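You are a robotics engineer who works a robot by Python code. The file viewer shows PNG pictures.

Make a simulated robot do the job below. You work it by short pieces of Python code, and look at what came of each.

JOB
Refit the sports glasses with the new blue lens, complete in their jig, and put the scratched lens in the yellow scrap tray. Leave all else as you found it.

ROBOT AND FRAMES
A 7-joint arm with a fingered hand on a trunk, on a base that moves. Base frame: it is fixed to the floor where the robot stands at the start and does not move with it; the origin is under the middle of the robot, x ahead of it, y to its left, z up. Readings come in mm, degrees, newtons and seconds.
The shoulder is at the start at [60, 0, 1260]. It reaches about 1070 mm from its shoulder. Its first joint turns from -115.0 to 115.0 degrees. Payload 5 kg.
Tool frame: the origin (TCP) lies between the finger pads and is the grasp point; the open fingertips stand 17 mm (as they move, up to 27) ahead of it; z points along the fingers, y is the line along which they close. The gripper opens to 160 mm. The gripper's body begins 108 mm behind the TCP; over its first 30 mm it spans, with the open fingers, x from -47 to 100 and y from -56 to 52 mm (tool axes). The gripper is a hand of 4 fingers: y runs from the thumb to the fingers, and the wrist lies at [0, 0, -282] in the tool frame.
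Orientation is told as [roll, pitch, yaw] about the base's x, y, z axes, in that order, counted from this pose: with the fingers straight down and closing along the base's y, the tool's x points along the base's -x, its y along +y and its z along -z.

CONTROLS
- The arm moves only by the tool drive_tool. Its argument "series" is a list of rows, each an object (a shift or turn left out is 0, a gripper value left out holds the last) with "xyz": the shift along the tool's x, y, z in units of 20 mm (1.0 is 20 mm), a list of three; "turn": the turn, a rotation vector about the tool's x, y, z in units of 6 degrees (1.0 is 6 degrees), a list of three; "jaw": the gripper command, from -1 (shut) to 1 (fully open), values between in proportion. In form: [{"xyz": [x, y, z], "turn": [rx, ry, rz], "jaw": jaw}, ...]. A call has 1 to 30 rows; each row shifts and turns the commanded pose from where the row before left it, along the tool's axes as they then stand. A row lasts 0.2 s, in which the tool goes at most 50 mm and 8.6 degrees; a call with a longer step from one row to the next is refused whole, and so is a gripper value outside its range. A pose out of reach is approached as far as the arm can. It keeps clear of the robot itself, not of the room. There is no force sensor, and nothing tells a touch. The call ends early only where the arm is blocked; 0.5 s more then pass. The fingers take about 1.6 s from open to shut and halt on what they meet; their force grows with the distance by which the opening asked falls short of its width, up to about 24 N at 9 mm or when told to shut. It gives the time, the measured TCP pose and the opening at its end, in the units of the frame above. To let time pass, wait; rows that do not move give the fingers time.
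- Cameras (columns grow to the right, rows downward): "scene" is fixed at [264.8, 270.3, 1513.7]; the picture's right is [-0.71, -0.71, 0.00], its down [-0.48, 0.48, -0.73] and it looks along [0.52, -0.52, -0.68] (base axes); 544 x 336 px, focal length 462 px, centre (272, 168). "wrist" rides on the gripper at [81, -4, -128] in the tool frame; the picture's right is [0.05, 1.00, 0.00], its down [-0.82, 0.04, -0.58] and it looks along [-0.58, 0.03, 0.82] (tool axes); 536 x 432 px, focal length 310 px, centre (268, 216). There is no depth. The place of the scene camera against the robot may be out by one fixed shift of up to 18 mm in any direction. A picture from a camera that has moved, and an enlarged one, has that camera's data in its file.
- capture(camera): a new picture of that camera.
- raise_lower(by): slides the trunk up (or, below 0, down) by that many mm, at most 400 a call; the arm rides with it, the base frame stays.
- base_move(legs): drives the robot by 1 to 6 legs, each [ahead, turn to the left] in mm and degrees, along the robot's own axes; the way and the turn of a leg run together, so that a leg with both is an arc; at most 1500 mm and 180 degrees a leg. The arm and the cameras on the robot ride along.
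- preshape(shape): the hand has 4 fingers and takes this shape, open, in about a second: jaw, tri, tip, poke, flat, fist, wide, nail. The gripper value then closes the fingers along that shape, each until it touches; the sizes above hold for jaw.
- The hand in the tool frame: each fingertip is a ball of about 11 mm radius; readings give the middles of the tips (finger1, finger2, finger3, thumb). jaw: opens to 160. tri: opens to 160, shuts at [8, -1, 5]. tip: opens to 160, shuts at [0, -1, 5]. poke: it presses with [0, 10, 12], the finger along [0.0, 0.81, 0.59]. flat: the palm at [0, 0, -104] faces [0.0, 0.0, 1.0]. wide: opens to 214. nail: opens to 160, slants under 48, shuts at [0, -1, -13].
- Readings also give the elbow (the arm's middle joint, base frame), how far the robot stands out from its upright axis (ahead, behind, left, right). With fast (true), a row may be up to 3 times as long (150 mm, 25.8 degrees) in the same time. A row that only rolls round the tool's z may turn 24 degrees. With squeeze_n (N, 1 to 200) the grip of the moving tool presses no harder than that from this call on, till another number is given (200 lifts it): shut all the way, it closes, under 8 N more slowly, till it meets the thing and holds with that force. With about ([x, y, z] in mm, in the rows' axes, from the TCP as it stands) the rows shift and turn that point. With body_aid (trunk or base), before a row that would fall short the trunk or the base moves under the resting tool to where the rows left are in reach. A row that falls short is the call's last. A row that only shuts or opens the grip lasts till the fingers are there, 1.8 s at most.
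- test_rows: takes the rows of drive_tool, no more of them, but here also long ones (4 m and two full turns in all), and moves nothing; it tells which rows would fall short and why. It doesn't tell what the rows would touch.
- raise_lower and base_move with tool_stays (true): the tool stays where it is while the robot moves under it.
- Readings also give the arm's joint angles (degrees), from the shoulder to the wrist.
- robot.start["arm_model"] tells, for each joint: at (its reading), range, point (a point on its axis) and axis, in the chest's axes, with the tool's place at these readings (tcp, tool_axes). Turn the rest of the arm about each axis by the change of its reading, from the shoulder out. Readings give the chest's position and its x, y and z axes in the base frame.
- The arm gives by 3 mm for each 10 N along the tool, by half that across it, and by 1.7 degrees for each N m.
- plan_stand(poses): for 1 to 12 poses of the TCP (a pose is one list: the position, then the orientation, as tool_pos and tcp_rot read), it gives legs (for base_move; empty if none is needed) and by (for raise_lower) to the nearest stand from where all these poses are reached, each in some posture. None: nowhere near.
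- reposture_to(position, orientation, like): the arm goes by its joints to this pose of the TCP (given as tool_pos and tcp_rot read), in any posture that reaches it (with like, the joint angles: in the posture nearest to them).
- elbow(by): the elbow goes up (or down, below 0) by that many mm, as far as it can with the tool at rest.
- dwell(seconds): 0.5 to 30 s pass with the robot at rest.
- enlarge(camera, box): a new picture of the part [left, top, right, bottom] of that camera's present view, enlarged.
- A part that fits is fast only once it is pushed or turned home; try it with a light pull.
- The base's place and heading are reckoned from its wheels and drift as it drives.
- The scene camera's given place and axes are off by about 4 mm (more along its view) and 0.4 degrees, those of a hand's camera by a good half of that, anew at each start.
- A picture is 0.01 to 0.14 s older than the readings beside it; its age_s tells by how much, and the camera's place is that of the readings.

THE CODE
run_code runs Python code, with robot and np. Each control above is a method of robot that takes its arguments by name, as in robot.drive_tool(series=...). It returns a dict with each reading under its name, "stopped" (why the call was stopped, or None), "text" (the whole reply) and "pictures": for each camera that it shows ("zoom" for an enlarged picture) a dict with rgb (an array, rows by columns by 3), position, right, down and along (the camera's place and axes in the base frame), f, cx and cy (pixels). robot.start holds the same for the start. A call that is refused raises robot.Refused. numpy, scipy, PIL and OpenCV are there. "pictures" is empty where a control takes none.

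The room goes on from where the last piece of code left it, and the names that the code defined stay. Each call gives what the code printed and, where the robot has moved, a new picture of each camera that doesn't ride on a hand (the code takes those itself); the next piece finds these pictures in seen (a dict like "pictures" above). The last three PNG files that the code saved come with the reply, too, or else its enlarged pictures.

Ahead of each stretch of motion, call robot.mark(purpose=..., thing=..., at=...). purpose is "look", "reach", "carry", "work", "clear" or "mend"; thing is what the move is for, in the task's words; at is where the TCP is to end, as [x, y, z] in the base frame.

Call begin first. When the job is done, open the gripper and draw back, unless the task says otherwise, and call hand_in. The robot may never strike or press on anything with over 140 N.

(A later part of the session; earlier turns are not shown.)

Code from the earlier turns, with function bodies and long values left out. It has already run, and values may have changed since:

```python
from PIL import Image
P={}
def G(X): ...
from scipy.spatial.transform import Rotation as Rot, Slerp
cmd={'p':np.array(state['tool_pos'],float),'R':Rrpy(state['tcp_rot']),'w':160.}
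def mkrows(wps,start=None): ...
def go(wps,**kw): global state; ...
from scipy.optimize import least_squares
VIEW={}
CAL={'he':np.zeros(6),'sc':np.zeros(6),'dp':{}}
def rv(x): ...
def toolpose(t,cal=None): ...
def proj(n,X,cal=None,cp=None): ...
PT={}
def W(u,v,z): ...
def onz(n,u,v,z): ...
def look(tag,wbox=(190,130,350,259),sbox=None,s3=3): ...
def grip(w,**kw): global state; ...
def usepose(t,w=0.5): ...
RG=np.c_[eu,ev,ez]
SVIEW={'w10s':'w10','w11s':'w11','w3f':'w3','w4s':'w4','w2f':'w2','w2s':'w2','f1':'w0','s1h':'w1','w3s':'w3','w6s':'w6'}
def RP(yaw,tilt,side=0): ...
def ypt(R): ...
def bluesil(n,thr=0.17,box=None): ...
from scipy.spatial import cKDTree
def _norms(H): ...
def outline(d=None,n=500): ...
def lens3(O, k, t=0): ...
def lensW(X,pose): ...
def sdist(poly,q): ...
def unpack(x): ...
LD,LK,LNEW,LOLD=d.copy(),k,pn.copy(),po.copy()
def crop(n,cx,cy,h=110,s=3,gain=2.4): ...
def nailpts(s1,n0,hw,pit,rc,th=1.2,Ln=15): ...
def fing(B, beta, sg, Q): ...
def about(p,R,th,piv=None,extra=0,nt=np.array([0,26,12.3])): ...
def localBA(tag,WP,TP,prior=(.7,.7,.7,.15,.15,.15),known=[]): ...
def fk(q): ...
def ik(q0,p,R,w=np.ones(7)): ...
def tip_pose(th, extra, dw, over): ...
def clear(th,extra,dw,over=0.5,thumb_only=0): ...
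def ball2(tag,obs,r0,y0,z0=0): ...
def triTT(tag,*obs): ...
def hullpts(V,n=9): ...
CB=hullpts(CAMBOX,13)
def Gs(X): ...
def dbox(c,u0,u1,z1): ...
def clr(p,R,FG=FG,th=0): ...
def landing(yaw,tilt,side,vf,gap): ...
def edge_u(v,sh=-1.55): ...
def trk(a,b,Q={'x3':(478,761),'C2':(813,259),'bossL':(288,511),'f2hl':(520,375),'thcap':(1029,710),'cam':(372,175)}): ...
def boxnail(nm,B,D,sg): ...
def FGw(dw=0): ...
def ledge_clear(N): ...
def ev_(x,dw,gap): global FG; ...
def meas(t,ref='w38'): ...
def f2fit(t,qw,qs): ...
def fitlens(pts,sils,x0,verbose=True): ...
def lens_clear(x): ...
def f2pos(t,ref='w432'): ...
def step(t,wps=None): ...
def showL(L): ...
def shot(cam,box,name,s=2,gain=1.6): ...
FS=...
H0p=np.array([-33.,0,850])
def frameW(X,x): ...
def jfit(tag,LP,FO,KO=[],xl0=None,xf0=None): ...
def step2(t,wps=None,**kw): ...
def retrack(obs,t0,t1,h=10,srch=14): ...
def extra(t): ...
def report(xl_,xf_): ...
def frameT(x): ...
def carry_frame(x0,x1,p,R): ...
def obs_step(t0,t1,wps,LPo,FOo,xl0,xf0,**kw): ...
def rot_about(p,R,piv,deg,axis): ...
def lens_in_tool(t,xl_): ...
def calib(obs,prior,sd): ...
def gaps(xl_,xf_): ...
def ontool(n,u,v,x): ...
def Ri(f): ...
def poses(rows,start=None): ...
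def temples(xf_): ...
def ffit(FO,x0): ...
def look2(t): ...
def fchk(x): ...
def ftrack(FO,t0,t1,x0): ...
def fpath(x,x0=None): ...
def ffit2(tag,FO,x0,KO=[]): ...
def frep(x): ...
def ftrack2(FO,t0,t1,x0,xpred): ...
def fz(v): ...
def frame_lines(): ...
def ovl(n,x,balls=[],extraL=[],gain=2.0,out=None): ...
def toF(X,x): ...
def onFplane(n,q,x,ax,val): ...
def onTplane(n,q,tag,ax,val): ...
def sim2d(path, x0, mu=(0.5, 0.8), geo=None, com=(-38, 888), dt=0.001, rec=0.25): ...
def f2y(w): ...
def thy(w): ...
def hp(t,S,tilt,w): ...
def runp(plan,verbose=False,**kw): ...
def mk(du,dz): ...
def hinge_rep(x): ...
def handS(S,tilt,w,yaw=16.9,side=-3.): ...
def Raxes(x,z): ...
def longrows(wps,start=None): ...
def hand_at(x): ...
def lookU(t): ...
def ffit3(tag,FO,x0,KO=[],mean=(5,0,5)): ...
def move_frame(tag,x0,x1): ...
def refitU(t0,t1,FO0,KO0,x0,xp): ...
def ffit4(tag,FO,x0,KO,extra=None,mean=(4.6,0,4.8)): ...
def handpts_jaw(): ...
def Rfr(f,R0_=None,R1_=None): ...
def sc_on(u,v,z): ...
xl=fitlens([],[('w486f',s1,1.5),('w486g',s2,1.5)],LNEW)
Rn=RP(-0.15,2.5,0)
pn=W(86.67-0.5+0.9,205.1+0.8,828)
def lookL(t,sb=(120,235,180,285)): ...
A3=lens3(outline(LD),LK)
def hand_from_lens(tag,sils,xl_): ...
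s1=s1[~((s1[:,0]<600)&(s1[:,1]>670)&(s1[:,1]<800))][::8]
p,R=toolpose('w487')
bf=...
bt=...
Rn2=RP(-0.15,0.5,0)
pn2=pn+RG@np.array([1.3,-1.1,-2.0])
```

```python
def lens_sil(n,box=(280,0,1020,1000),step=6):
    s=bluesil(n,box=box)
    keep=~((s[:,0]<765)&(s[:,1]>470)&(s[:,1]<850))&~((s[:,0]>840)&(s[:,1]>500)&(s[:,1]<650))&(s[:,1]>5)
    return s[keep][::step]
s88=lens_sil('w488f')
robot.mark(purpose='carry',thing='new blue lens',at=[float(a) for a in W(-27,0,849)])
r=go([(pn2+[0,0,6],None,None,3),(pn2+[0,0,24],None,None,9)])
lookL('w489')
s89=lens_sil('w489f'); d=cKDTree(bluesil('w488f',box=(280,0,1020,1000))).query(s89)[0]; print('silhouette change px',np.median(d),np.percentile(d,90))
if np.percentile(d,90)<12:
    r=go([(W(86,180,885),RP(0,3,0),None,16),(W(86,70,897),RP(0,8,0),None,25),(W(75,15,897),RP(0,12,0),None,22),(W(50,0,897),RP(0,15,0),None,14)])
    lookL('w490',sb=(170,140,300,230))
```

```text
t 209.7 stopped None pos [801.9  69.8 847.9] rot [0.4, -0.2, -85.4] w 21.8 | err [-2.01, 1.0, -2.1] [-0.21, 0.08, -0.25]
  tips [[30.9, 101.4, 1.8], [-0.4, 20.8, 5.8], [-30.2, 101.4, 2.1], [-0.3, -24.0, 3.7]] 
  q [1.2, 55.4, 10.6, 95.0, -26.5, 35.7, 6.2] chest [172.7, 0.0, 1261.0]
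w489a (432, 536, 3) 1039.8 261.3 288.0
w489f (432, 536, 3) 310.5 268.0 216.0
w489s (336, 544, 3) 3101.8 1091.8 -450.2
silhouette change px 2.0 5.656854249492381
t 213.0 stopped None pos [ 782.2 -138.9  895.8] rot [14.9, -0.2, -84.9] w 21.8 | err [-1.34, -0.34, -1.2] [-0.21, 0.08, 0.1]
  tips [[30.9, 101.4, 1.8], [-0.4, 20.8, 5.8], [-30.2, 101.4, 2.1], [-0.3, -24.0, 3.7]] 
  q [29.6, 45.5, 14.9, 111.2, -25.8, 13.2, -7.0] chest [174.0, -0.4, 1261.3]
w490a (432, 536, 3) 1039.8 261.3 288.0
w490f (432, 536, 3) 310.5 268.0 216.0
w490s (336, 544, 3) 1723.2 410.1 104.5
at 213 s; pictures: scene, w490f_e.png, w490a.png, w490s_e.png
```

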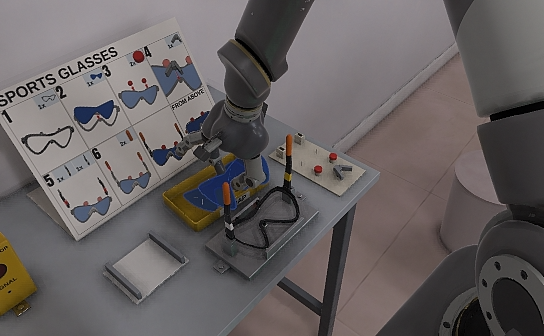

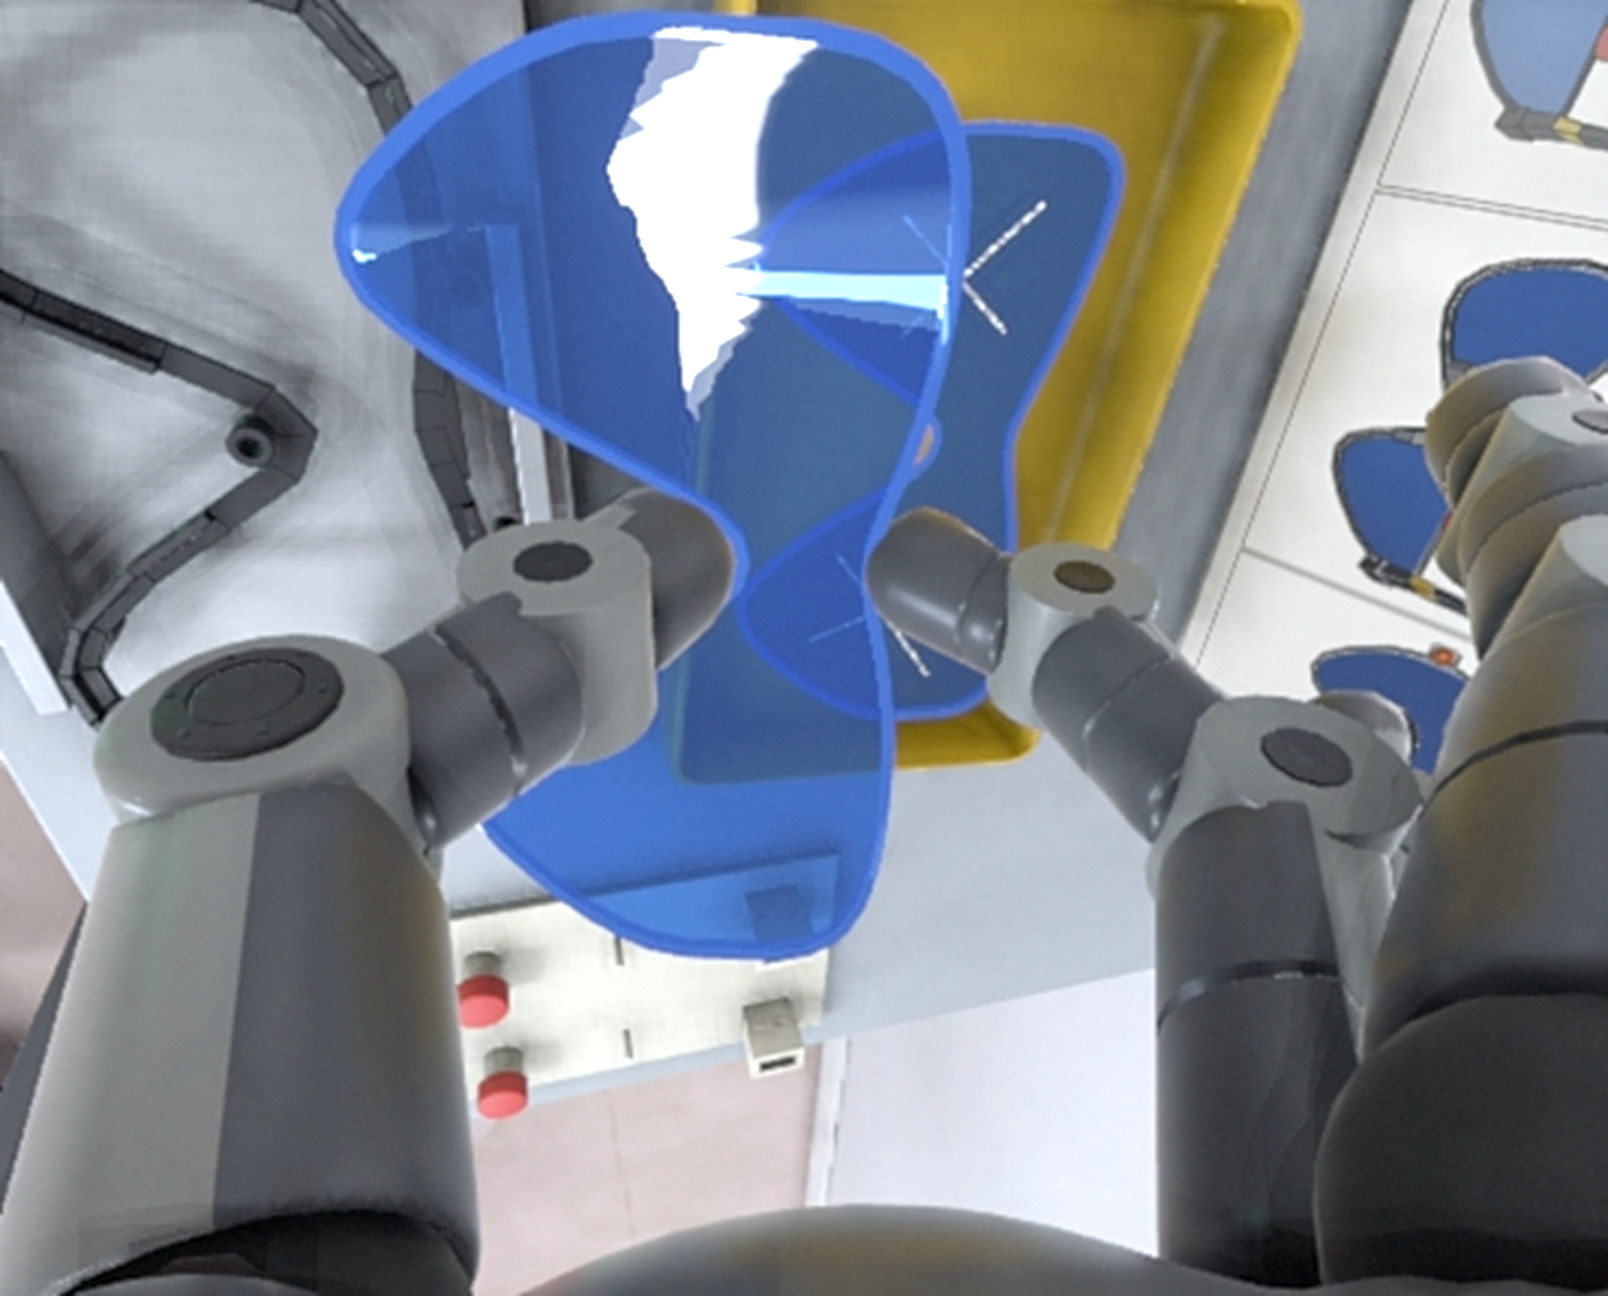

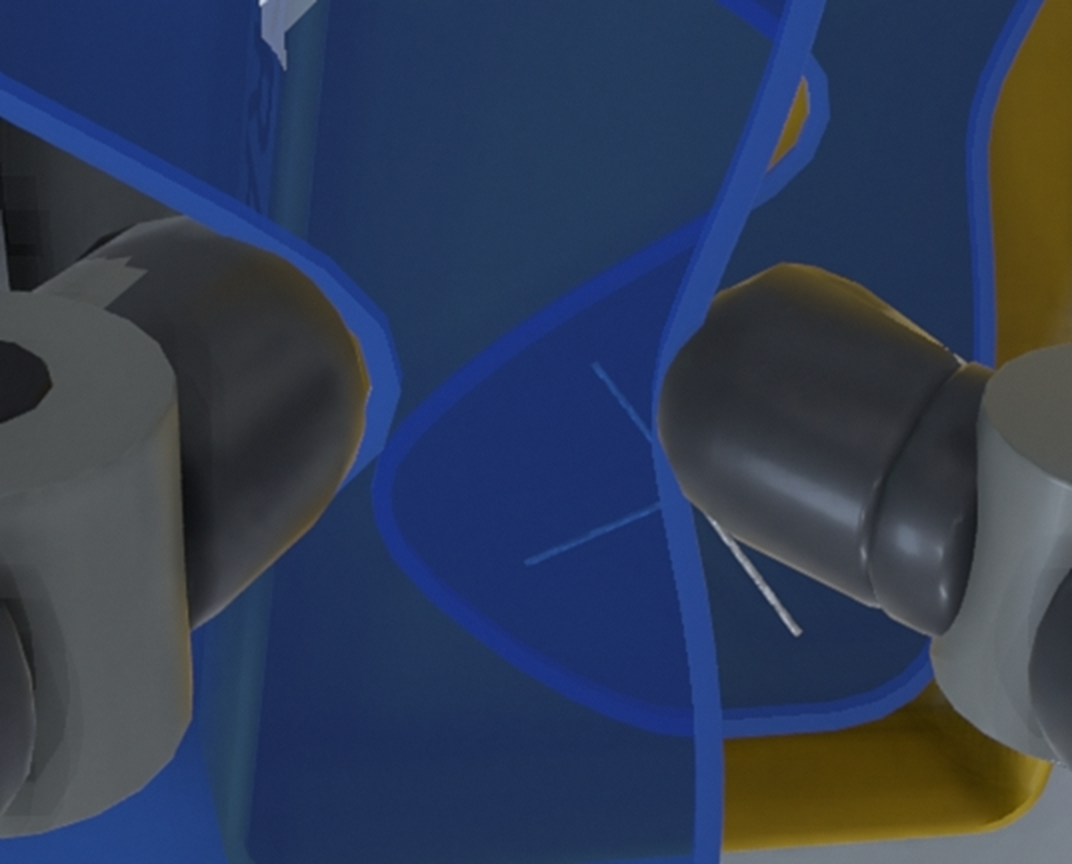

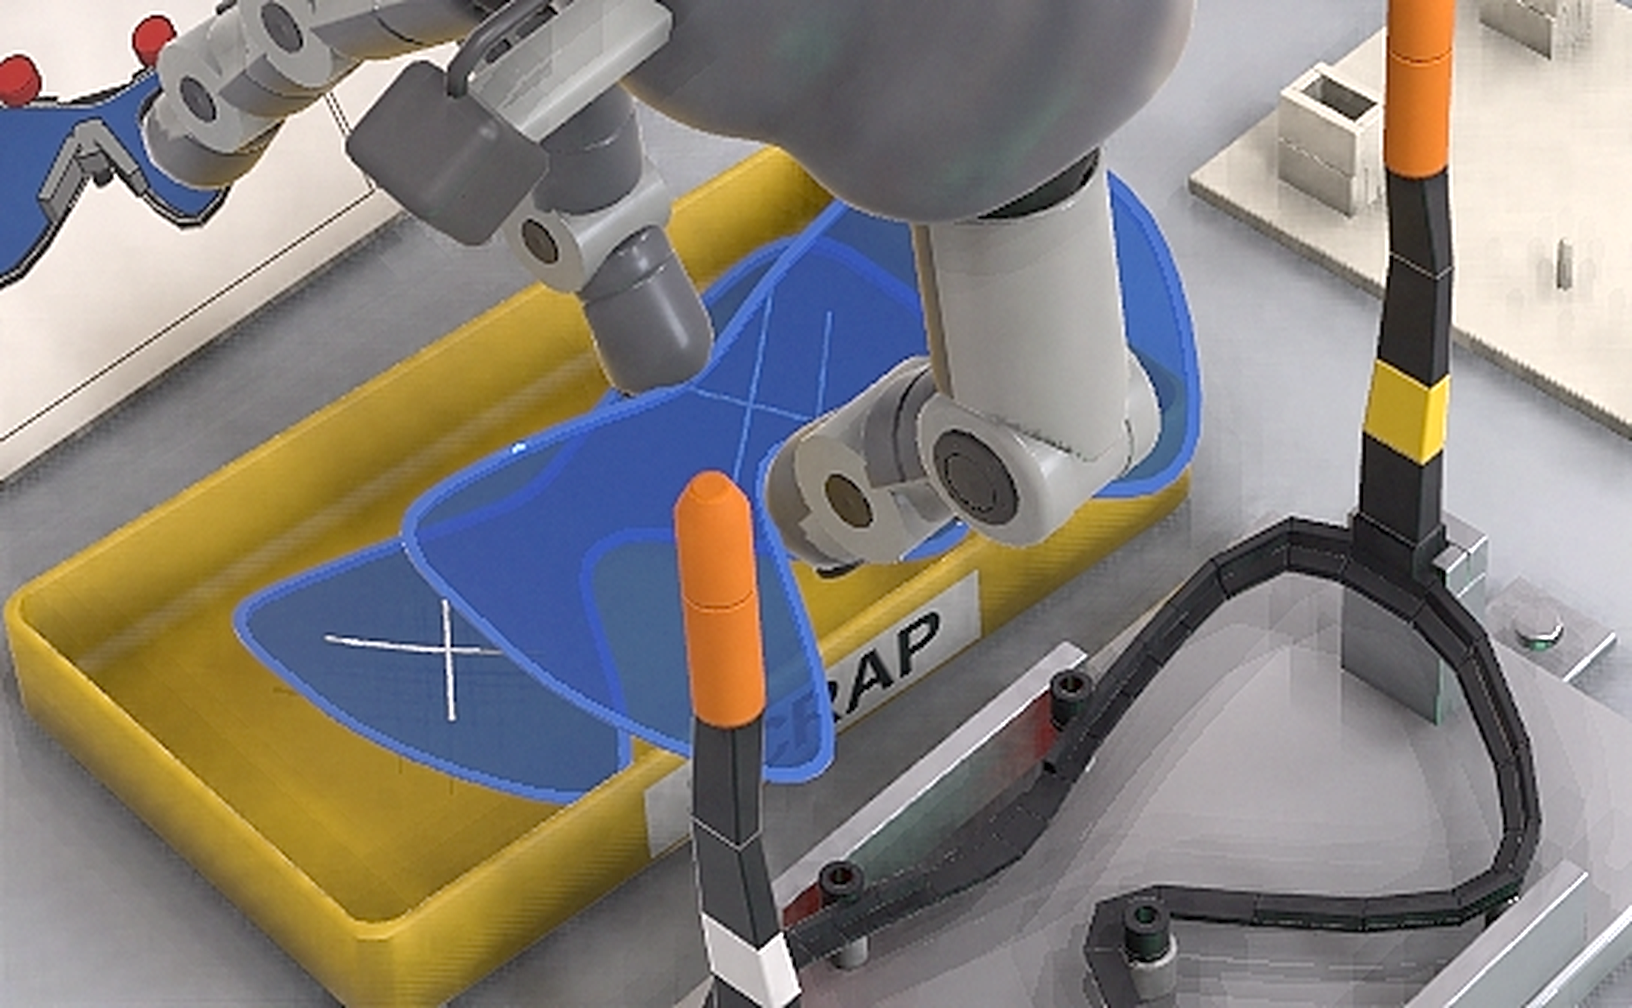

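```python
def edge_pts(n,xl_,ok=None,half=14,step=5):
    # subpixel outer edge of the bright blue border, searched along the model's normals
    im=P[n]['rgb'].astype(float); s=P[n]['s']; b=(im[...,2]-im[...,0]*1.0)/(im.sum(2)+30)
    from scipy.ndimage import map_coordinates
    Y=lensW(A3,xl_); q=proj(n,Y); t=np.roll(q,-1,0)-np.roll(q,1,0); t/=np.linalg.norm(t,axis=1)[:,None]
    a=np.sum(q[:,0]*np.roll(q[:,1],-1)-np.roll(q[:,0],-1)*q[:,1]); nn=np.c_[t[:,1],-t[:,0]]*np.sign(a); out=[]
    ds=np.arange(-half,half+.1,0.5)
    for i in range(0,len(q),step):
        X=(q[i]+ds[:,None]*nn[i])/s-0.5
        if X.min()<1 or X[:,0].max()>im.shape[1]-2 or X[:,1].max()>im.shape[0]-2: continue
        v=map_coordinates(b,[X[:,1],X[:,0]],order=1)
        if v[-6:].max()>0.12 or v.max()<0.25: continue
        j=np.where(v>0.17)[0][-1]; f=(v[j]-0.17)/(v[j]-v[j+1]); e=q[i]+(ds[j]+0.5*f)*nn[i]
        if ok is None or ok(e): out.append(e)
    return np.array(out)
okw=lambda e: not((e[0]<765 and 470<e[1]<850) or (e[0]>840 and 500<e[1]<650))
def lfit(tag,views,x0,FO=[],xf=None,KO=[],it=2):
    usepose(tag); CAL['dp'].setdefault(tag,np.zeros(6)); xf=np.zeros(6) if xf is None else xf; x=np.r_[CAL['dp'][tag],x0]
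    for _ in range(it):
        S=[(n,edge_pts(n,x[6:],ok,half),sd) for n,ok,half,sd in views]
        def f(x):
            cal={'he':CAL['he'],'sc':CAL['sc'],'dp':dict(CAL['dp'],**{tag:x[:6]})}
            r=[sdist(proj(n,lensW(A3,x[6:]),cal),c)/sd for n,c,sd in S if len(c)]
            r+=[(proj(n,frameW(FS[k],xf),cal)-(u,v))/1.5 for k,n,u,v in FO]+[(proj(n,PT[k],cal)-(u,v))/1.5 for k,n,u,v in KO]
            r.append(x[:6]/np.array([.8,.8,.8,.15,.15,.15])); return np.concatenate(r)
        s=least_squares(f,x,loss='soft_l1'); x=s.x; CAL['dp'][tag]=x[:6]
    C=np.sqrt(np.diag(np.linalg.pinv(s.jac.T@s.jac))); nf=2*(len(FO)+len(KO))
    print(tag,'hand',G(toolpose(tag)[0]),x[:6],'\n lens',x[6:],C[6:],[len(c) for _,c,_ in S],'rms',round(float(np.sqrt(np.mean(s.fun**2))),2),np.round(s.fun[-6-nf:-6]*1.5,0))
    return x[6:]
def lens_in_hand(tag,x):
    p,R=toolpose(tag); return R.T@(W(*x[:3])-p),R.T@RG@rv(x[3:6])
def lens_from_hand(p,R,LH):
    return np.r_[G(p+R@LH[0]),np.degrees(Rot.from_matrix(RG.T@R@LH[1]).as_rotvec())]
def hand_for_lens(x,LH):
    R=RG@rv(x[3:6])@LH[1].T; return W(*x[:3])-R@LH[0],R
xl89=lfit('w489',[('w489f',okw,22,3.),('w489s',None,30,4.)],xl+[0.7,0,23,0,0,0],it=3); LH=lens_in_hand('w489',xl89); print(LH[0],np.round(LH[1],3))
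# seated frame
FOs=[('nb','w490s',1146,915),('pl','w490s',842,876),('pr','w490s',1071,686),('nb','w490f',247,446),('Ry0i','w490s',1425,465),('Ry1i','w490s',1431,388),('rti','w490s',1415,556),('tl','w490s',708,487)]
xs=ffit2('w490',FOs,np.zeros(6))
xp=lens_from_hand(*toolpose('w490'),LH)
xl90=lfit('w490',[('w490f',okw,16,3.),('w490s',None,16,3.)],xp,FO=[o for o in FOs if o[1]=='w490f'],xf=xs); print(xp); LH2=lens_in_hand('w490',xl90); print(LH2[0],np.round(LH2[1],3))
```

```text
w489 hand [ 86.74 205.42 848.89] [-0.67 -0.02 -0.06 -0.01 -0.07 -0.03] 
 lens [ 87.18 205.67 846.28  -0.11  -1.35  -0.29] [0.49 0.28 0.63 0.17 0.19 0.14] [64, 47] rms 0.86 []
[0.26 0.42 2.61] [[ 0.    1.   -0.  ]
 [ 1.   -0.   -0.01]
 [-0.01 -0.   -1.  ]]
hand [ 49.29  -0.38 896.52] frame [ 0.06  0.95  0.73 -0.01 -0.02 -0.37] [0.54 0.64 0.87 0.19 0.23 0.2 ] [-0.  1. -1.  1.  2. -1. -0.  0. -0.  0. -0.  2.  0. -4.  0. -1.]
w490 hand [ 49.48   0.01 896.92] [ 0.15  0.13  0.52 -0.15  0.02  0.03] 
 lens [ 50.45   0.27 894.12  -0.33 -15.65   0.46] [0.22 0.25 0.34 0.22 0.32 0.13] [51, 58] rms 0.87 [-0.  1.]
[ 50.36  -0.13 894.11  -0.09 -15.78   0.09]
[0.27 0.22 2.96] [[ 0.01  1.    0.  ]
 [ 1.   -0.01 -0.01]
 [-0.01  0.   -1.  ]]
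at 213 s; pictures: none, as the robot has not moved
```

```python
def seatfit(FO):
    s=least_squares(lambda x:np.concatenate([(proj(n,frameW(FS[k],np.array([x[0],x[1],0,0,0,x[2]])))-(u,v))/(2 if k[0]!='t' else 5) for k,n,u,v in FO]),np.zeros(3),loss='soft_l1'); print('seat',s.x,np.round(s.fun*2,1)); return np.array([s.x[0],s.x[1],0,0,0,s.x[2]])
xs=seatfit([o for o in FOs if o[1]=='w490s'])
LHm=((LH[0]+LH2[0])/2,Rot.from_matrix([LH[1],LH2[1]]).mean().as_matrix())
def seat_pose(xs):
    Qf=rv(xs[3:]); return np.r_[H0p+xs[:3]+Qf@(np.array(LOLD[:3])-H0p),np.degrees(Rot.from_matrix(Qf@rv(LOLD[3:6])).as_rotvec())]
XS=seat_pose(xs); print('lens seat',XS)
def tilt_pose(XS,al,dz=0,du=0):
    piv=XS[:3]+rv(XS[3:])@np.array([-62.6,0,7.3]); Qa=rv([0,-al,0])
    return np.r_[piv+Qa@(XS[:3]-piv)+[du,0,dz],np.degrees(Rot.from_matrix(Qa@rv(XS[3:])).as_rotvec())]
xT=tilt_pose(XS,18,1.0,0.2); pT,RT=hand_for_lens(xT,LHm); print(xT,G(pT),ypt(RT),'thumb',G(pT+RT@np.array([0,-24.3,-0.3])))
off=cmd['p']-toolpose('w490')[0]; print(G(cmd['p'])-G(toolpose('w490')[0]))
wps=[(pT+off+RG@np.array([22,0,897-G(pT)[2]]),RT,None,16),(pT+off+[0,0,36],None,None,10),(pT+off+[0,0,8],None,None,7)]
rows,_=mkrows(wps); tm=temples(xs)
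for p_,R_ in poses(rows)[::2]:
    Y=np.array([G(y) for y in (p_-off)+(LHm[0]+A3@LHm[1].T)@R_.T]); m=(Y[:,0]>-41)&(Y[:,0]<-26)
    Yc=p_+CB@R_.T
    print(G(p_),'ends',(np.round([Y[m,1].max(),Y[m,1].min(),Y[m,2].max()],1) if m.any() else None),'cam',round(float(cKDTree(tm).query(Yc)[0].min()-6),1))
```

```text
seat [ 0.52  0.37 -0.38] [-0.1  1.  -0.6  0.5  2.4 -1.3 -0.5  0.4 -0.5  2.1 -0.1 -3.5  0.6 -0.8]
lens seat [-23.48   0.43 830.53  -0.25  -0.25  -0.63]
[-24.17   0.43 851.23  -0.15 -18.25  -0.67] [-25.31   0.18 853.79] [-0.8 17.5  0. ] thumb [-48.58   0.53 846.78]
[ 0.52 -0.01  0.08]
[ 43.4    0.02 897.01] ends None cam 38.0
[ 30.2    0.06 897.03] ends [ 57.7 -57.6 891.6] cam 29.0
[ 17.01   0.11 897.05] ends [ 69.  -68.3 901. ] cam 24.2
[  3.81   0.15 897.07] ends [ 75.1 -74.1 908.4] cam 25.6
[ -6.46   0.17 895.88] ends [ 76.1 -74.8 910.7] cam 27.4
[-13.79   0.17 893.48] ends [ 76.1 -74.9 910.6] cam 27.8
[-21.12   0.17 891.07] ends [ 76.1 -74.9 910.4] cam 29.8
[-24.79   0.17 886.37] ends [ 76.1 -74.9 906.2] cam 29.1
[-24.79   0.17 879.37] ends [ 76.1 -74.9 899.2] cam 25.4
[-24.79   0.17 872.37] ends [ 76.1 -74.9 892.2] cam 22.9
[-24.79   0.17 865.37] ends [ 76.1 -74.9 885.2] cam 21.5
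at 213 s; pictures: none, as the robot has not moved
```

```python
r=go(wps)
def lookJ(t):
    look(t,wbox=(190,130,350,259)); usepose(t)
    shot('wrist',(0,0,536,432),t+'f',3); VIEW[t+'f']=t
    shot('wrist',(90,0,290,161),t+'h',3,gain=1.9); VIEW[t+'h']=t
    shot('scene',(215,180,320,260),t+'s',3,gain=1.9); SVIEW[t+'s']=t
    for n in (t+'f_e.png',t+'h_e.png',t+'s_e.png'): Image.open(n).copy().save(n)
lookJ('w491')
```

```text
t 215.6 stopped None pos [ 707.6 -145.1  861.2] rot [16.9, 0.2, -85.7] w 22.5 | err [-1.42, -0.19, -0.67] [0.13, 0.57, 0.15]
  tips [[30.4, 99.8, 2.2], [-0.4, 20.8, 5.8], [-30.2, 101.4, 2.1], [-0.3, -24.0, 3.7]] 
  q [30.0, 45.3, 9.5, 123.4, -22.5, -4.1, -3.7] chest [173.7, -0.8, 1261.3]
w491a (432, 536, 3) 1039.8 261.3 288.0
w491f (432, 536, 3) 310.5 268.0 216.0
w491h (432, 536, 3) 832.1 477.0 578.9
w491s (336, 544, 3) 1938.6 290.9 -50.4
at 216 s; pictures: scene, w491f_e.png, w491h_e.png, w491s_e.png
```

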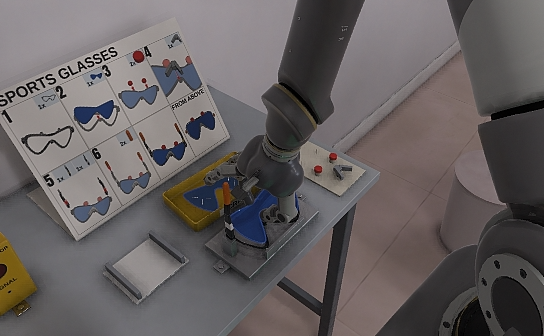

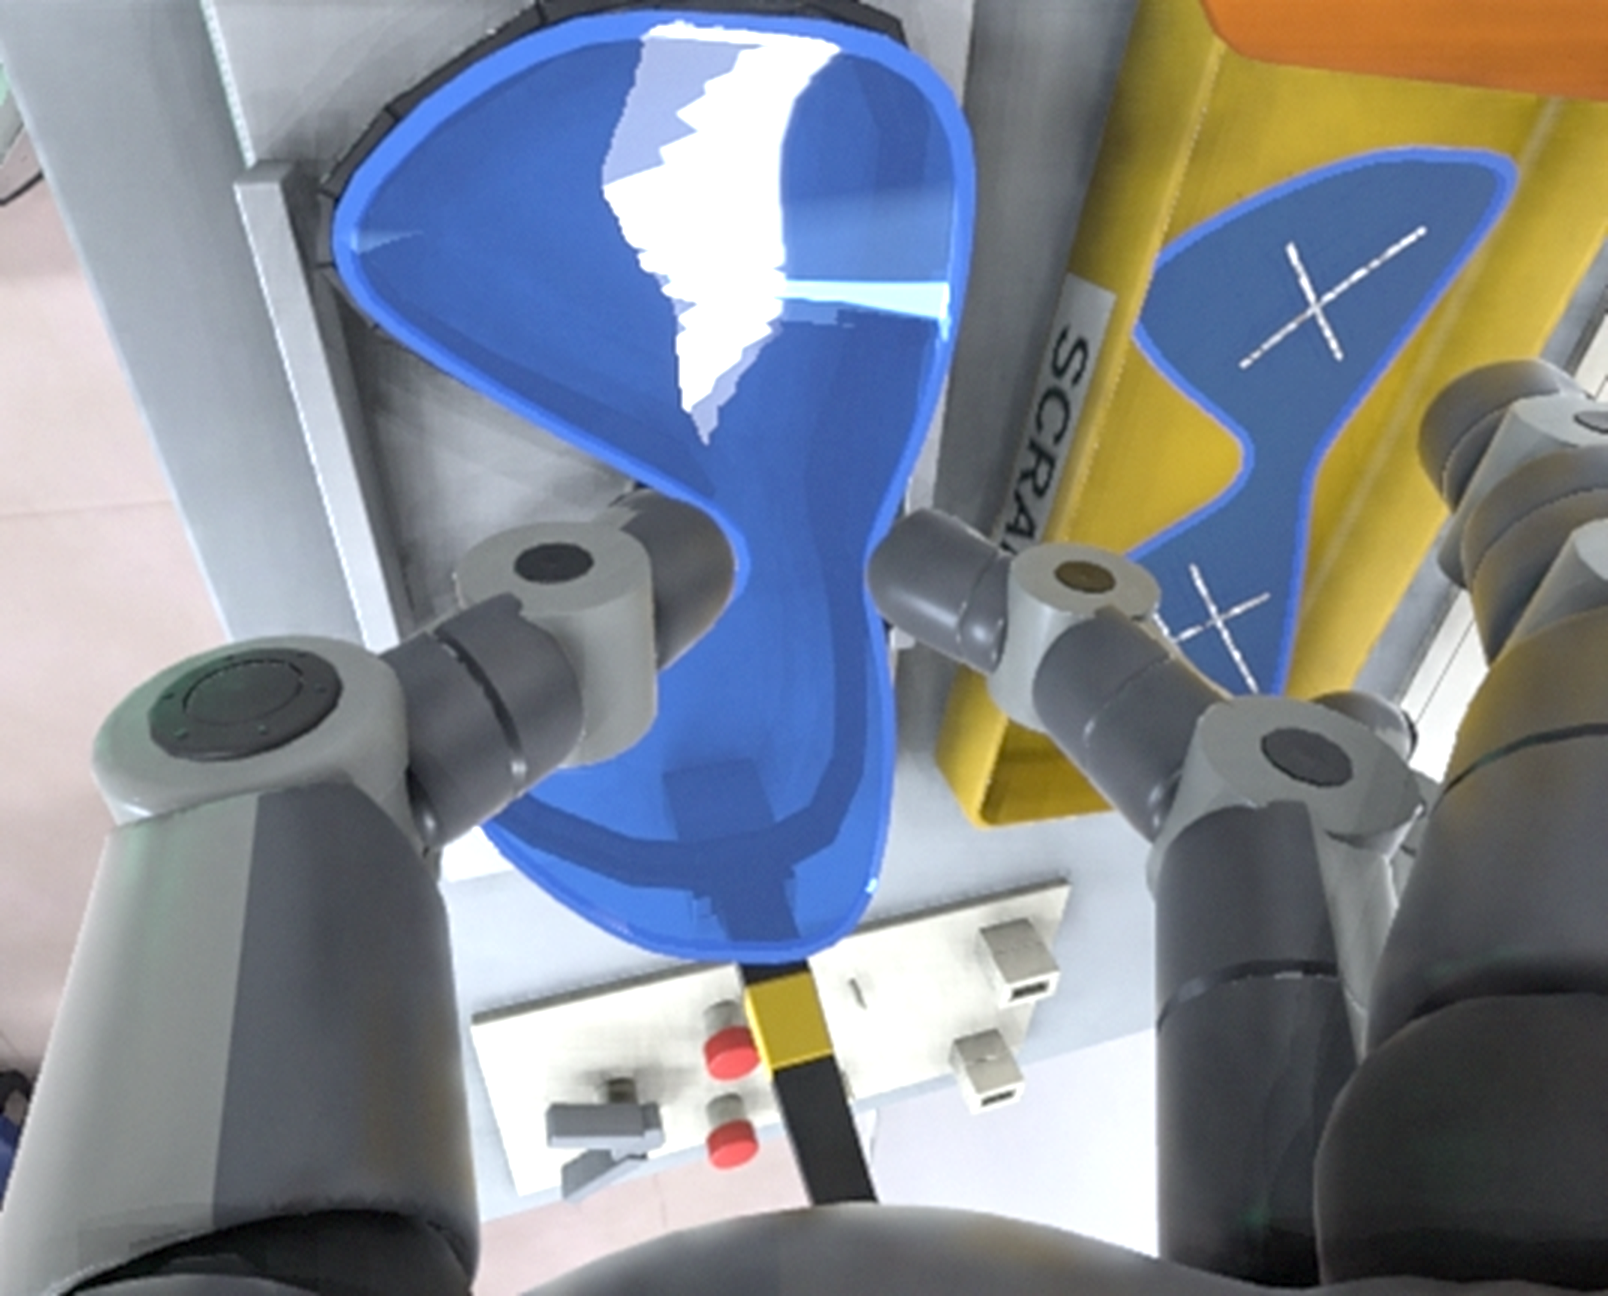

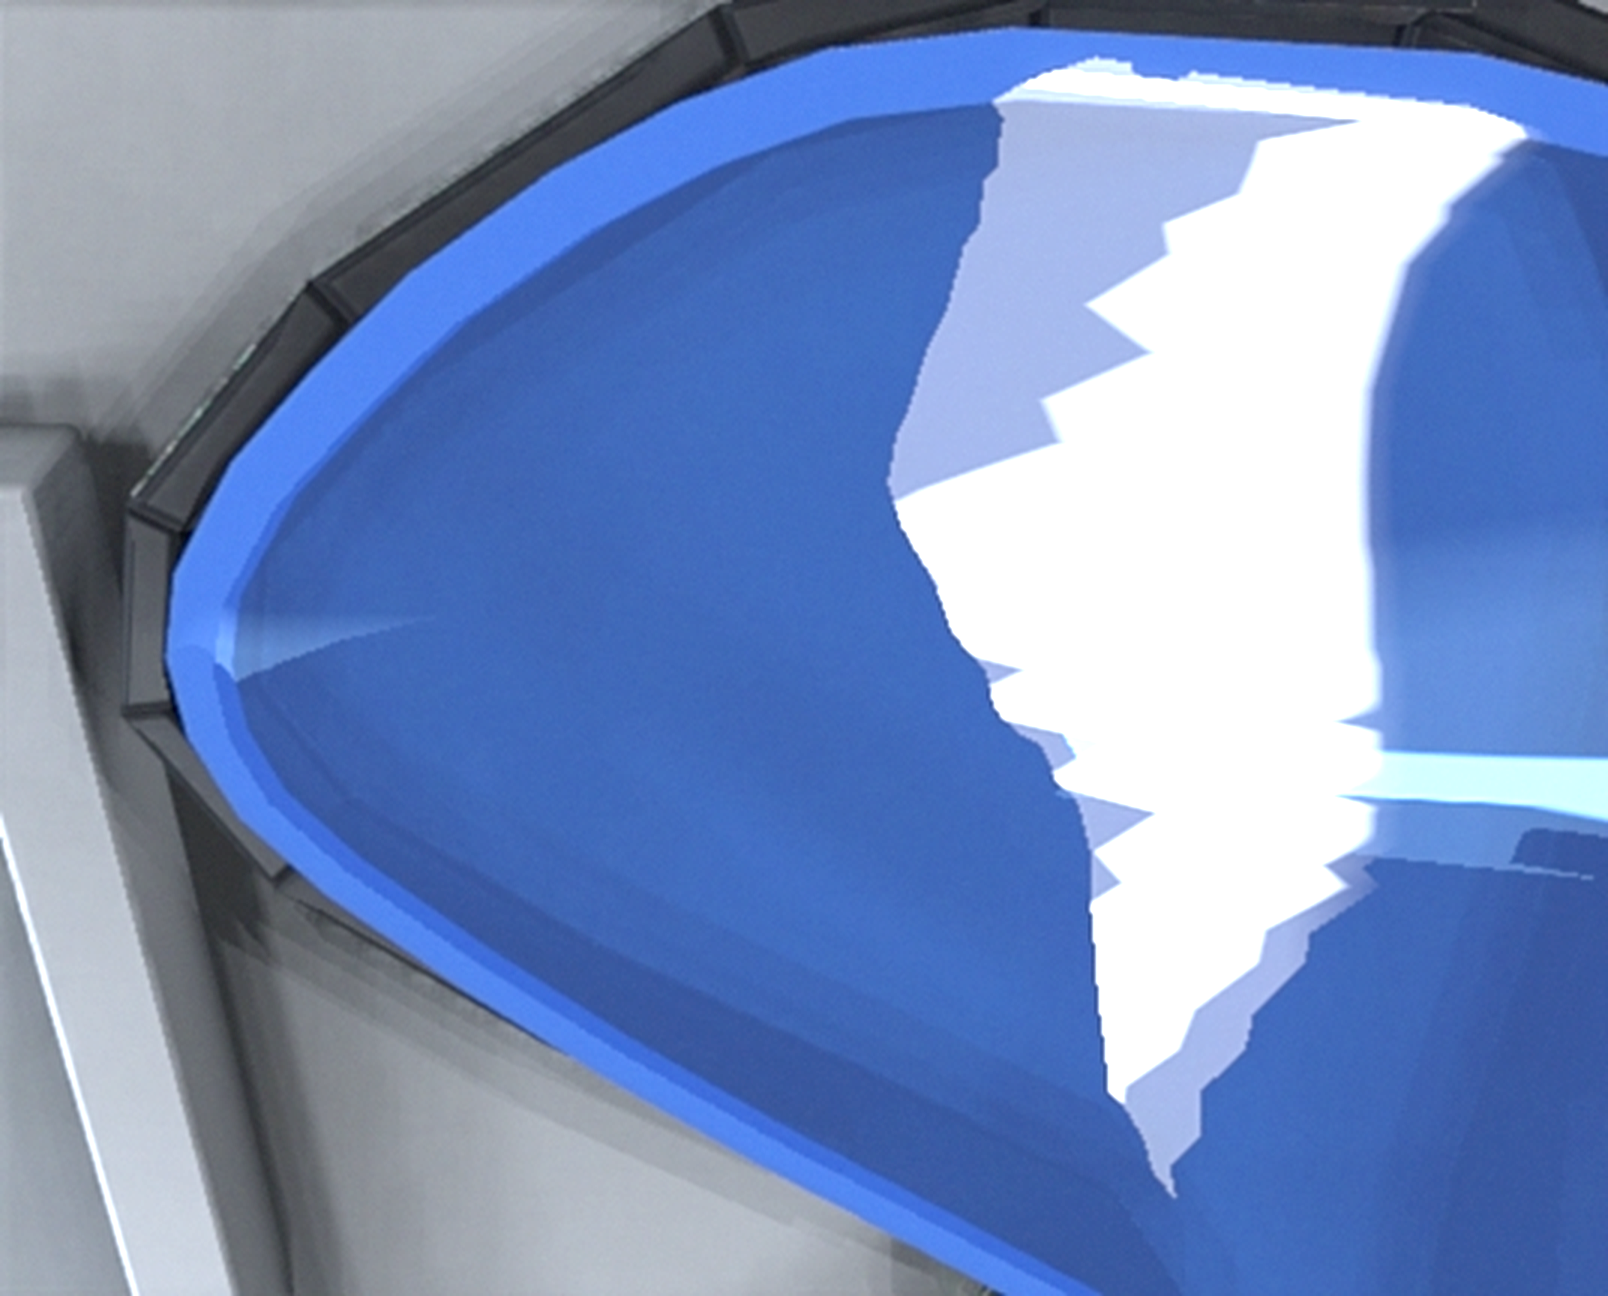

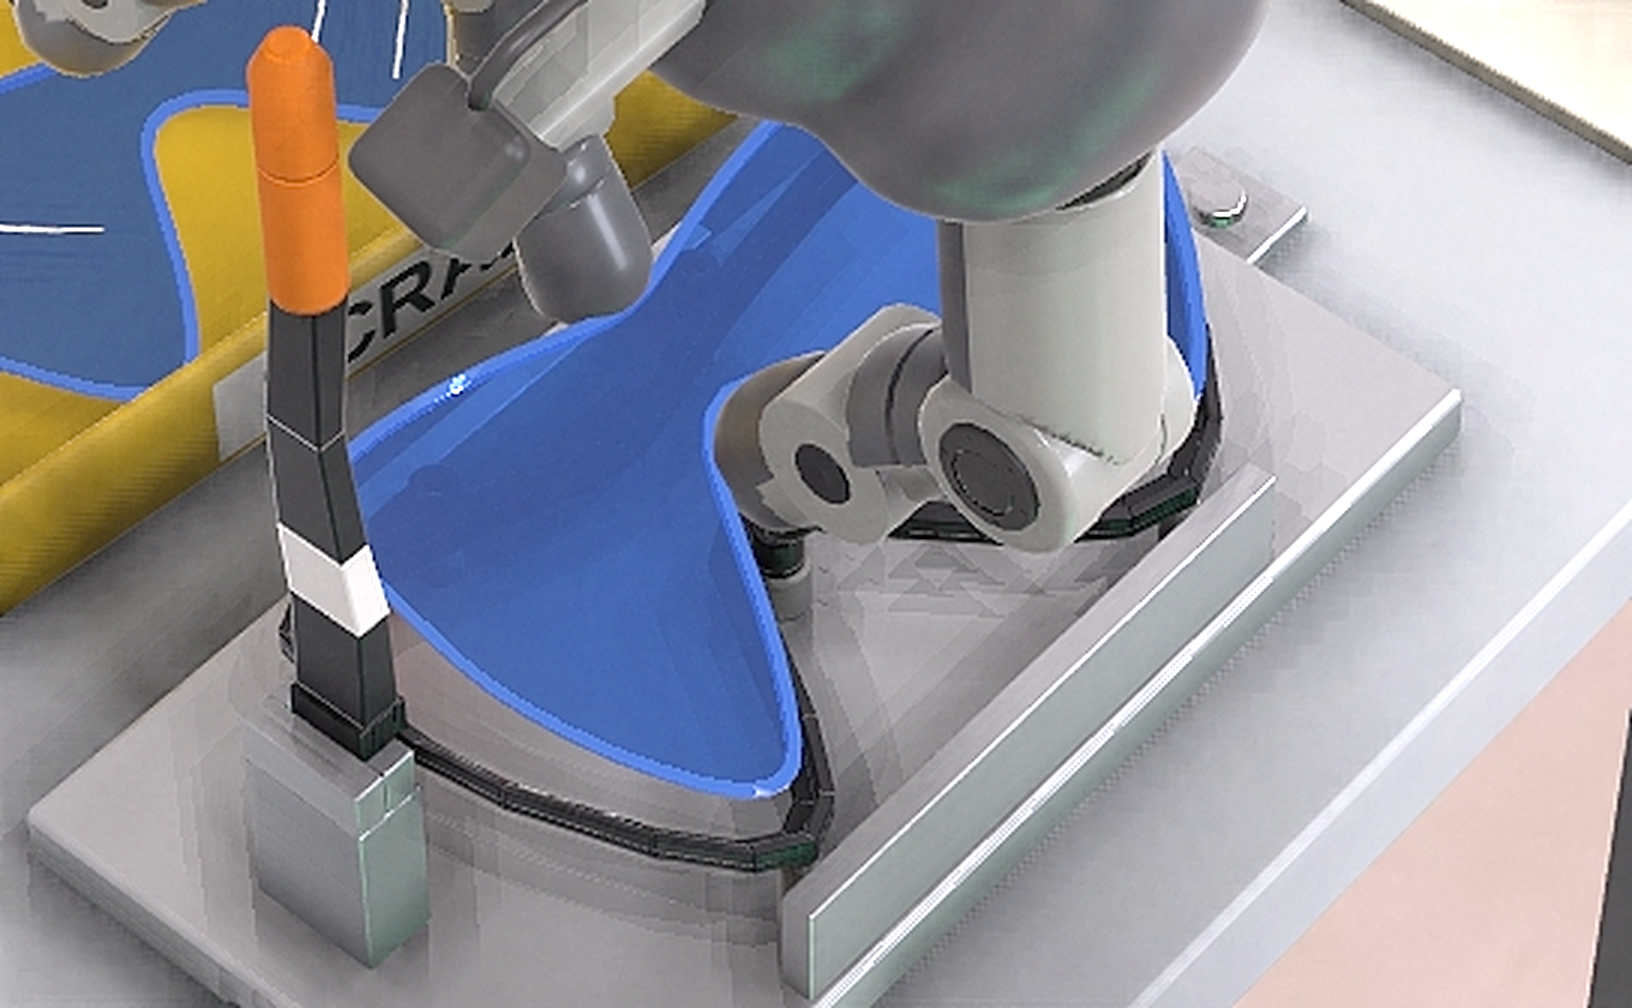

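```python
CAL['dp']['w491']=np.zeros(6)
for k in ('r3','r1'): print(k,proj('w491h',frameW(FS[k],xs)),proj('w491s',frameW(FS[k],xs)))
for k in ('Ry0i','Ry1i'): print(k,proj('w491f',frameW(FS[k],xs)))
xp=lens_from_hand(*toolpose('w491'),LHm)
xl91=lfit('w491',[('w491f',okw,16,3.),('w491s',None,16,2.)],xp); print(xp,'\ntarget+8',xT+[0,0,8,0,0,0])
for k in ('r3','r1'): print(k,proj('w491h',frameW(FS[k],xs)))
for k in ('Ry0i','Ry1i'): print(k,proj('w491f',frameW(FS[k],xs)))
ovl('w491h',None,extraL=[lensW(A3,XS),lensW(A3,xl91)],gain=1.9); ovl('w491s',None,extraL=[lensW(A3,XS),lensW(A3,xl91)],gain=1.9)
```

```text
r3 [ 92.75 448.07] [751.93 878.55]
r1 [690.16 -53.58] [498.5  810.61]
Ry0i [745.93 987.86]
Ry1i [ 773.22 1068.59]
w491 hand [-25.56   0.58 861.79] [-0.09  0.44  0.25 -0.33 -0.03  0.06] 
 lens [-24.53   1.28 860.63   0.01 -17.5   -0.42] [0.38 0.46 0.59 0.21 0.29 0.11] [64, 61] rms 1.33 []
[-24.38   0.39 858.97  -0.05 -17.97  -0.61] 
target+8 [-24.17   0.43 859.23  -0.15 -18.25  -0.67]
r3 [ 96.68 454.21]
r1 [694.94 -43.36]
Ry0i [744.88 986.5 ]
Ry1i [ 771.93 1066.96]
at 216 s; pictures: w491h_o.png, w491s_o.png
```

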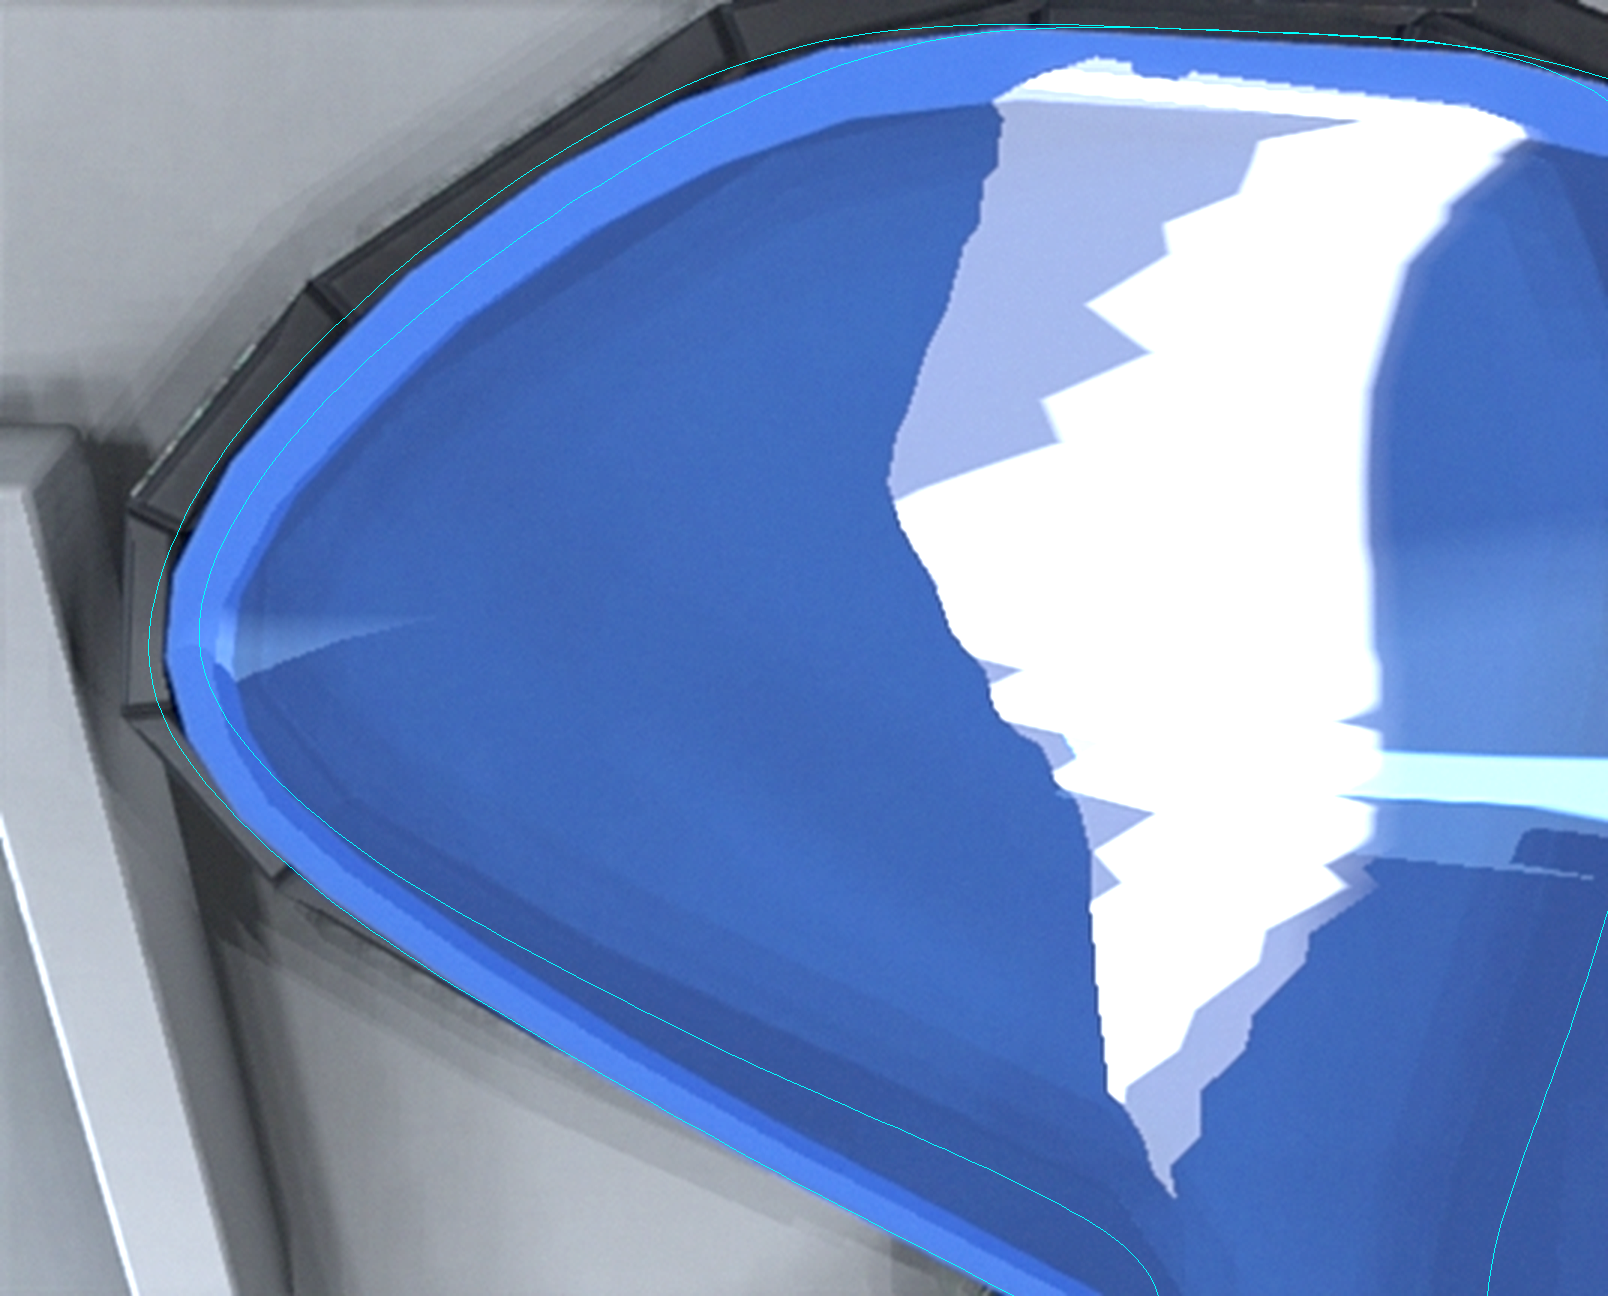

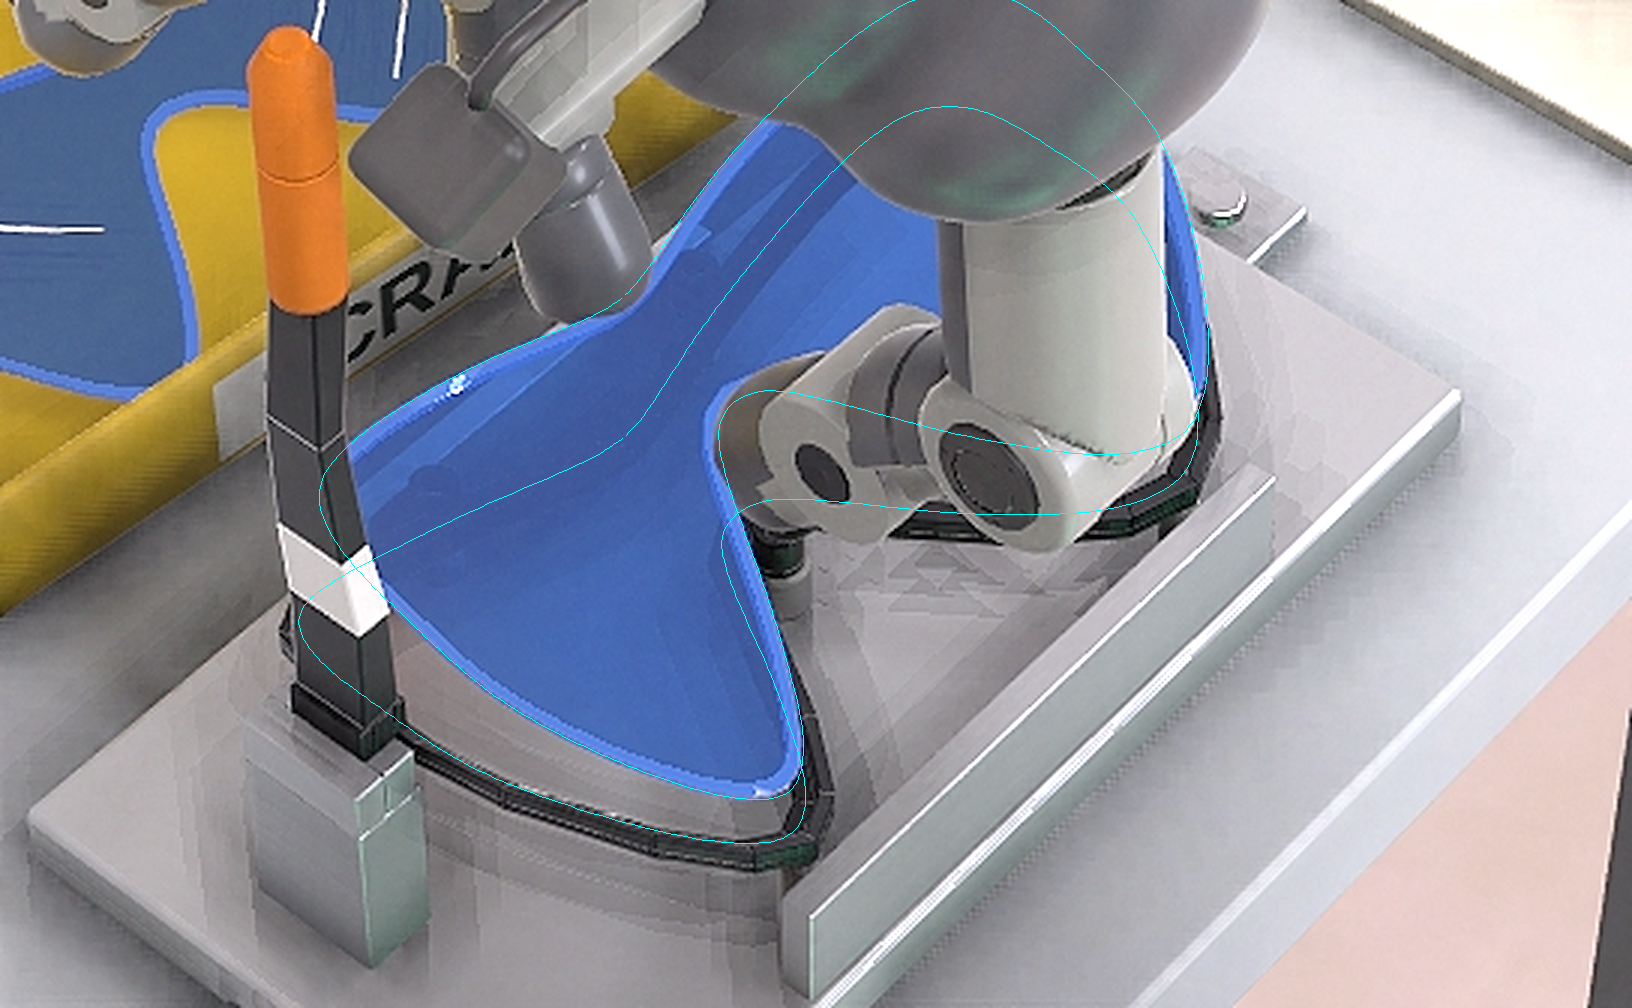

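```python
import inspect
lookJ('w492')
shot('scene',(195,150,345,262),'w492t',3,gain=1.7)
```

```text
w492a (432, 536, 3) 1039.8 261.3 288.0
w492f (432, 536, 3) 310.5 268.0 216.0
w492h (432, 536, 3) 832.1 477.0 578.9
w492s (336, 544, 3) 1938.6 290.9 -50.4
w492t (336, 544, 3) 1384.7 278.0 54.0
at 216 s; pictures: w492s_e.png, w492t.png, w492t_e.png
```

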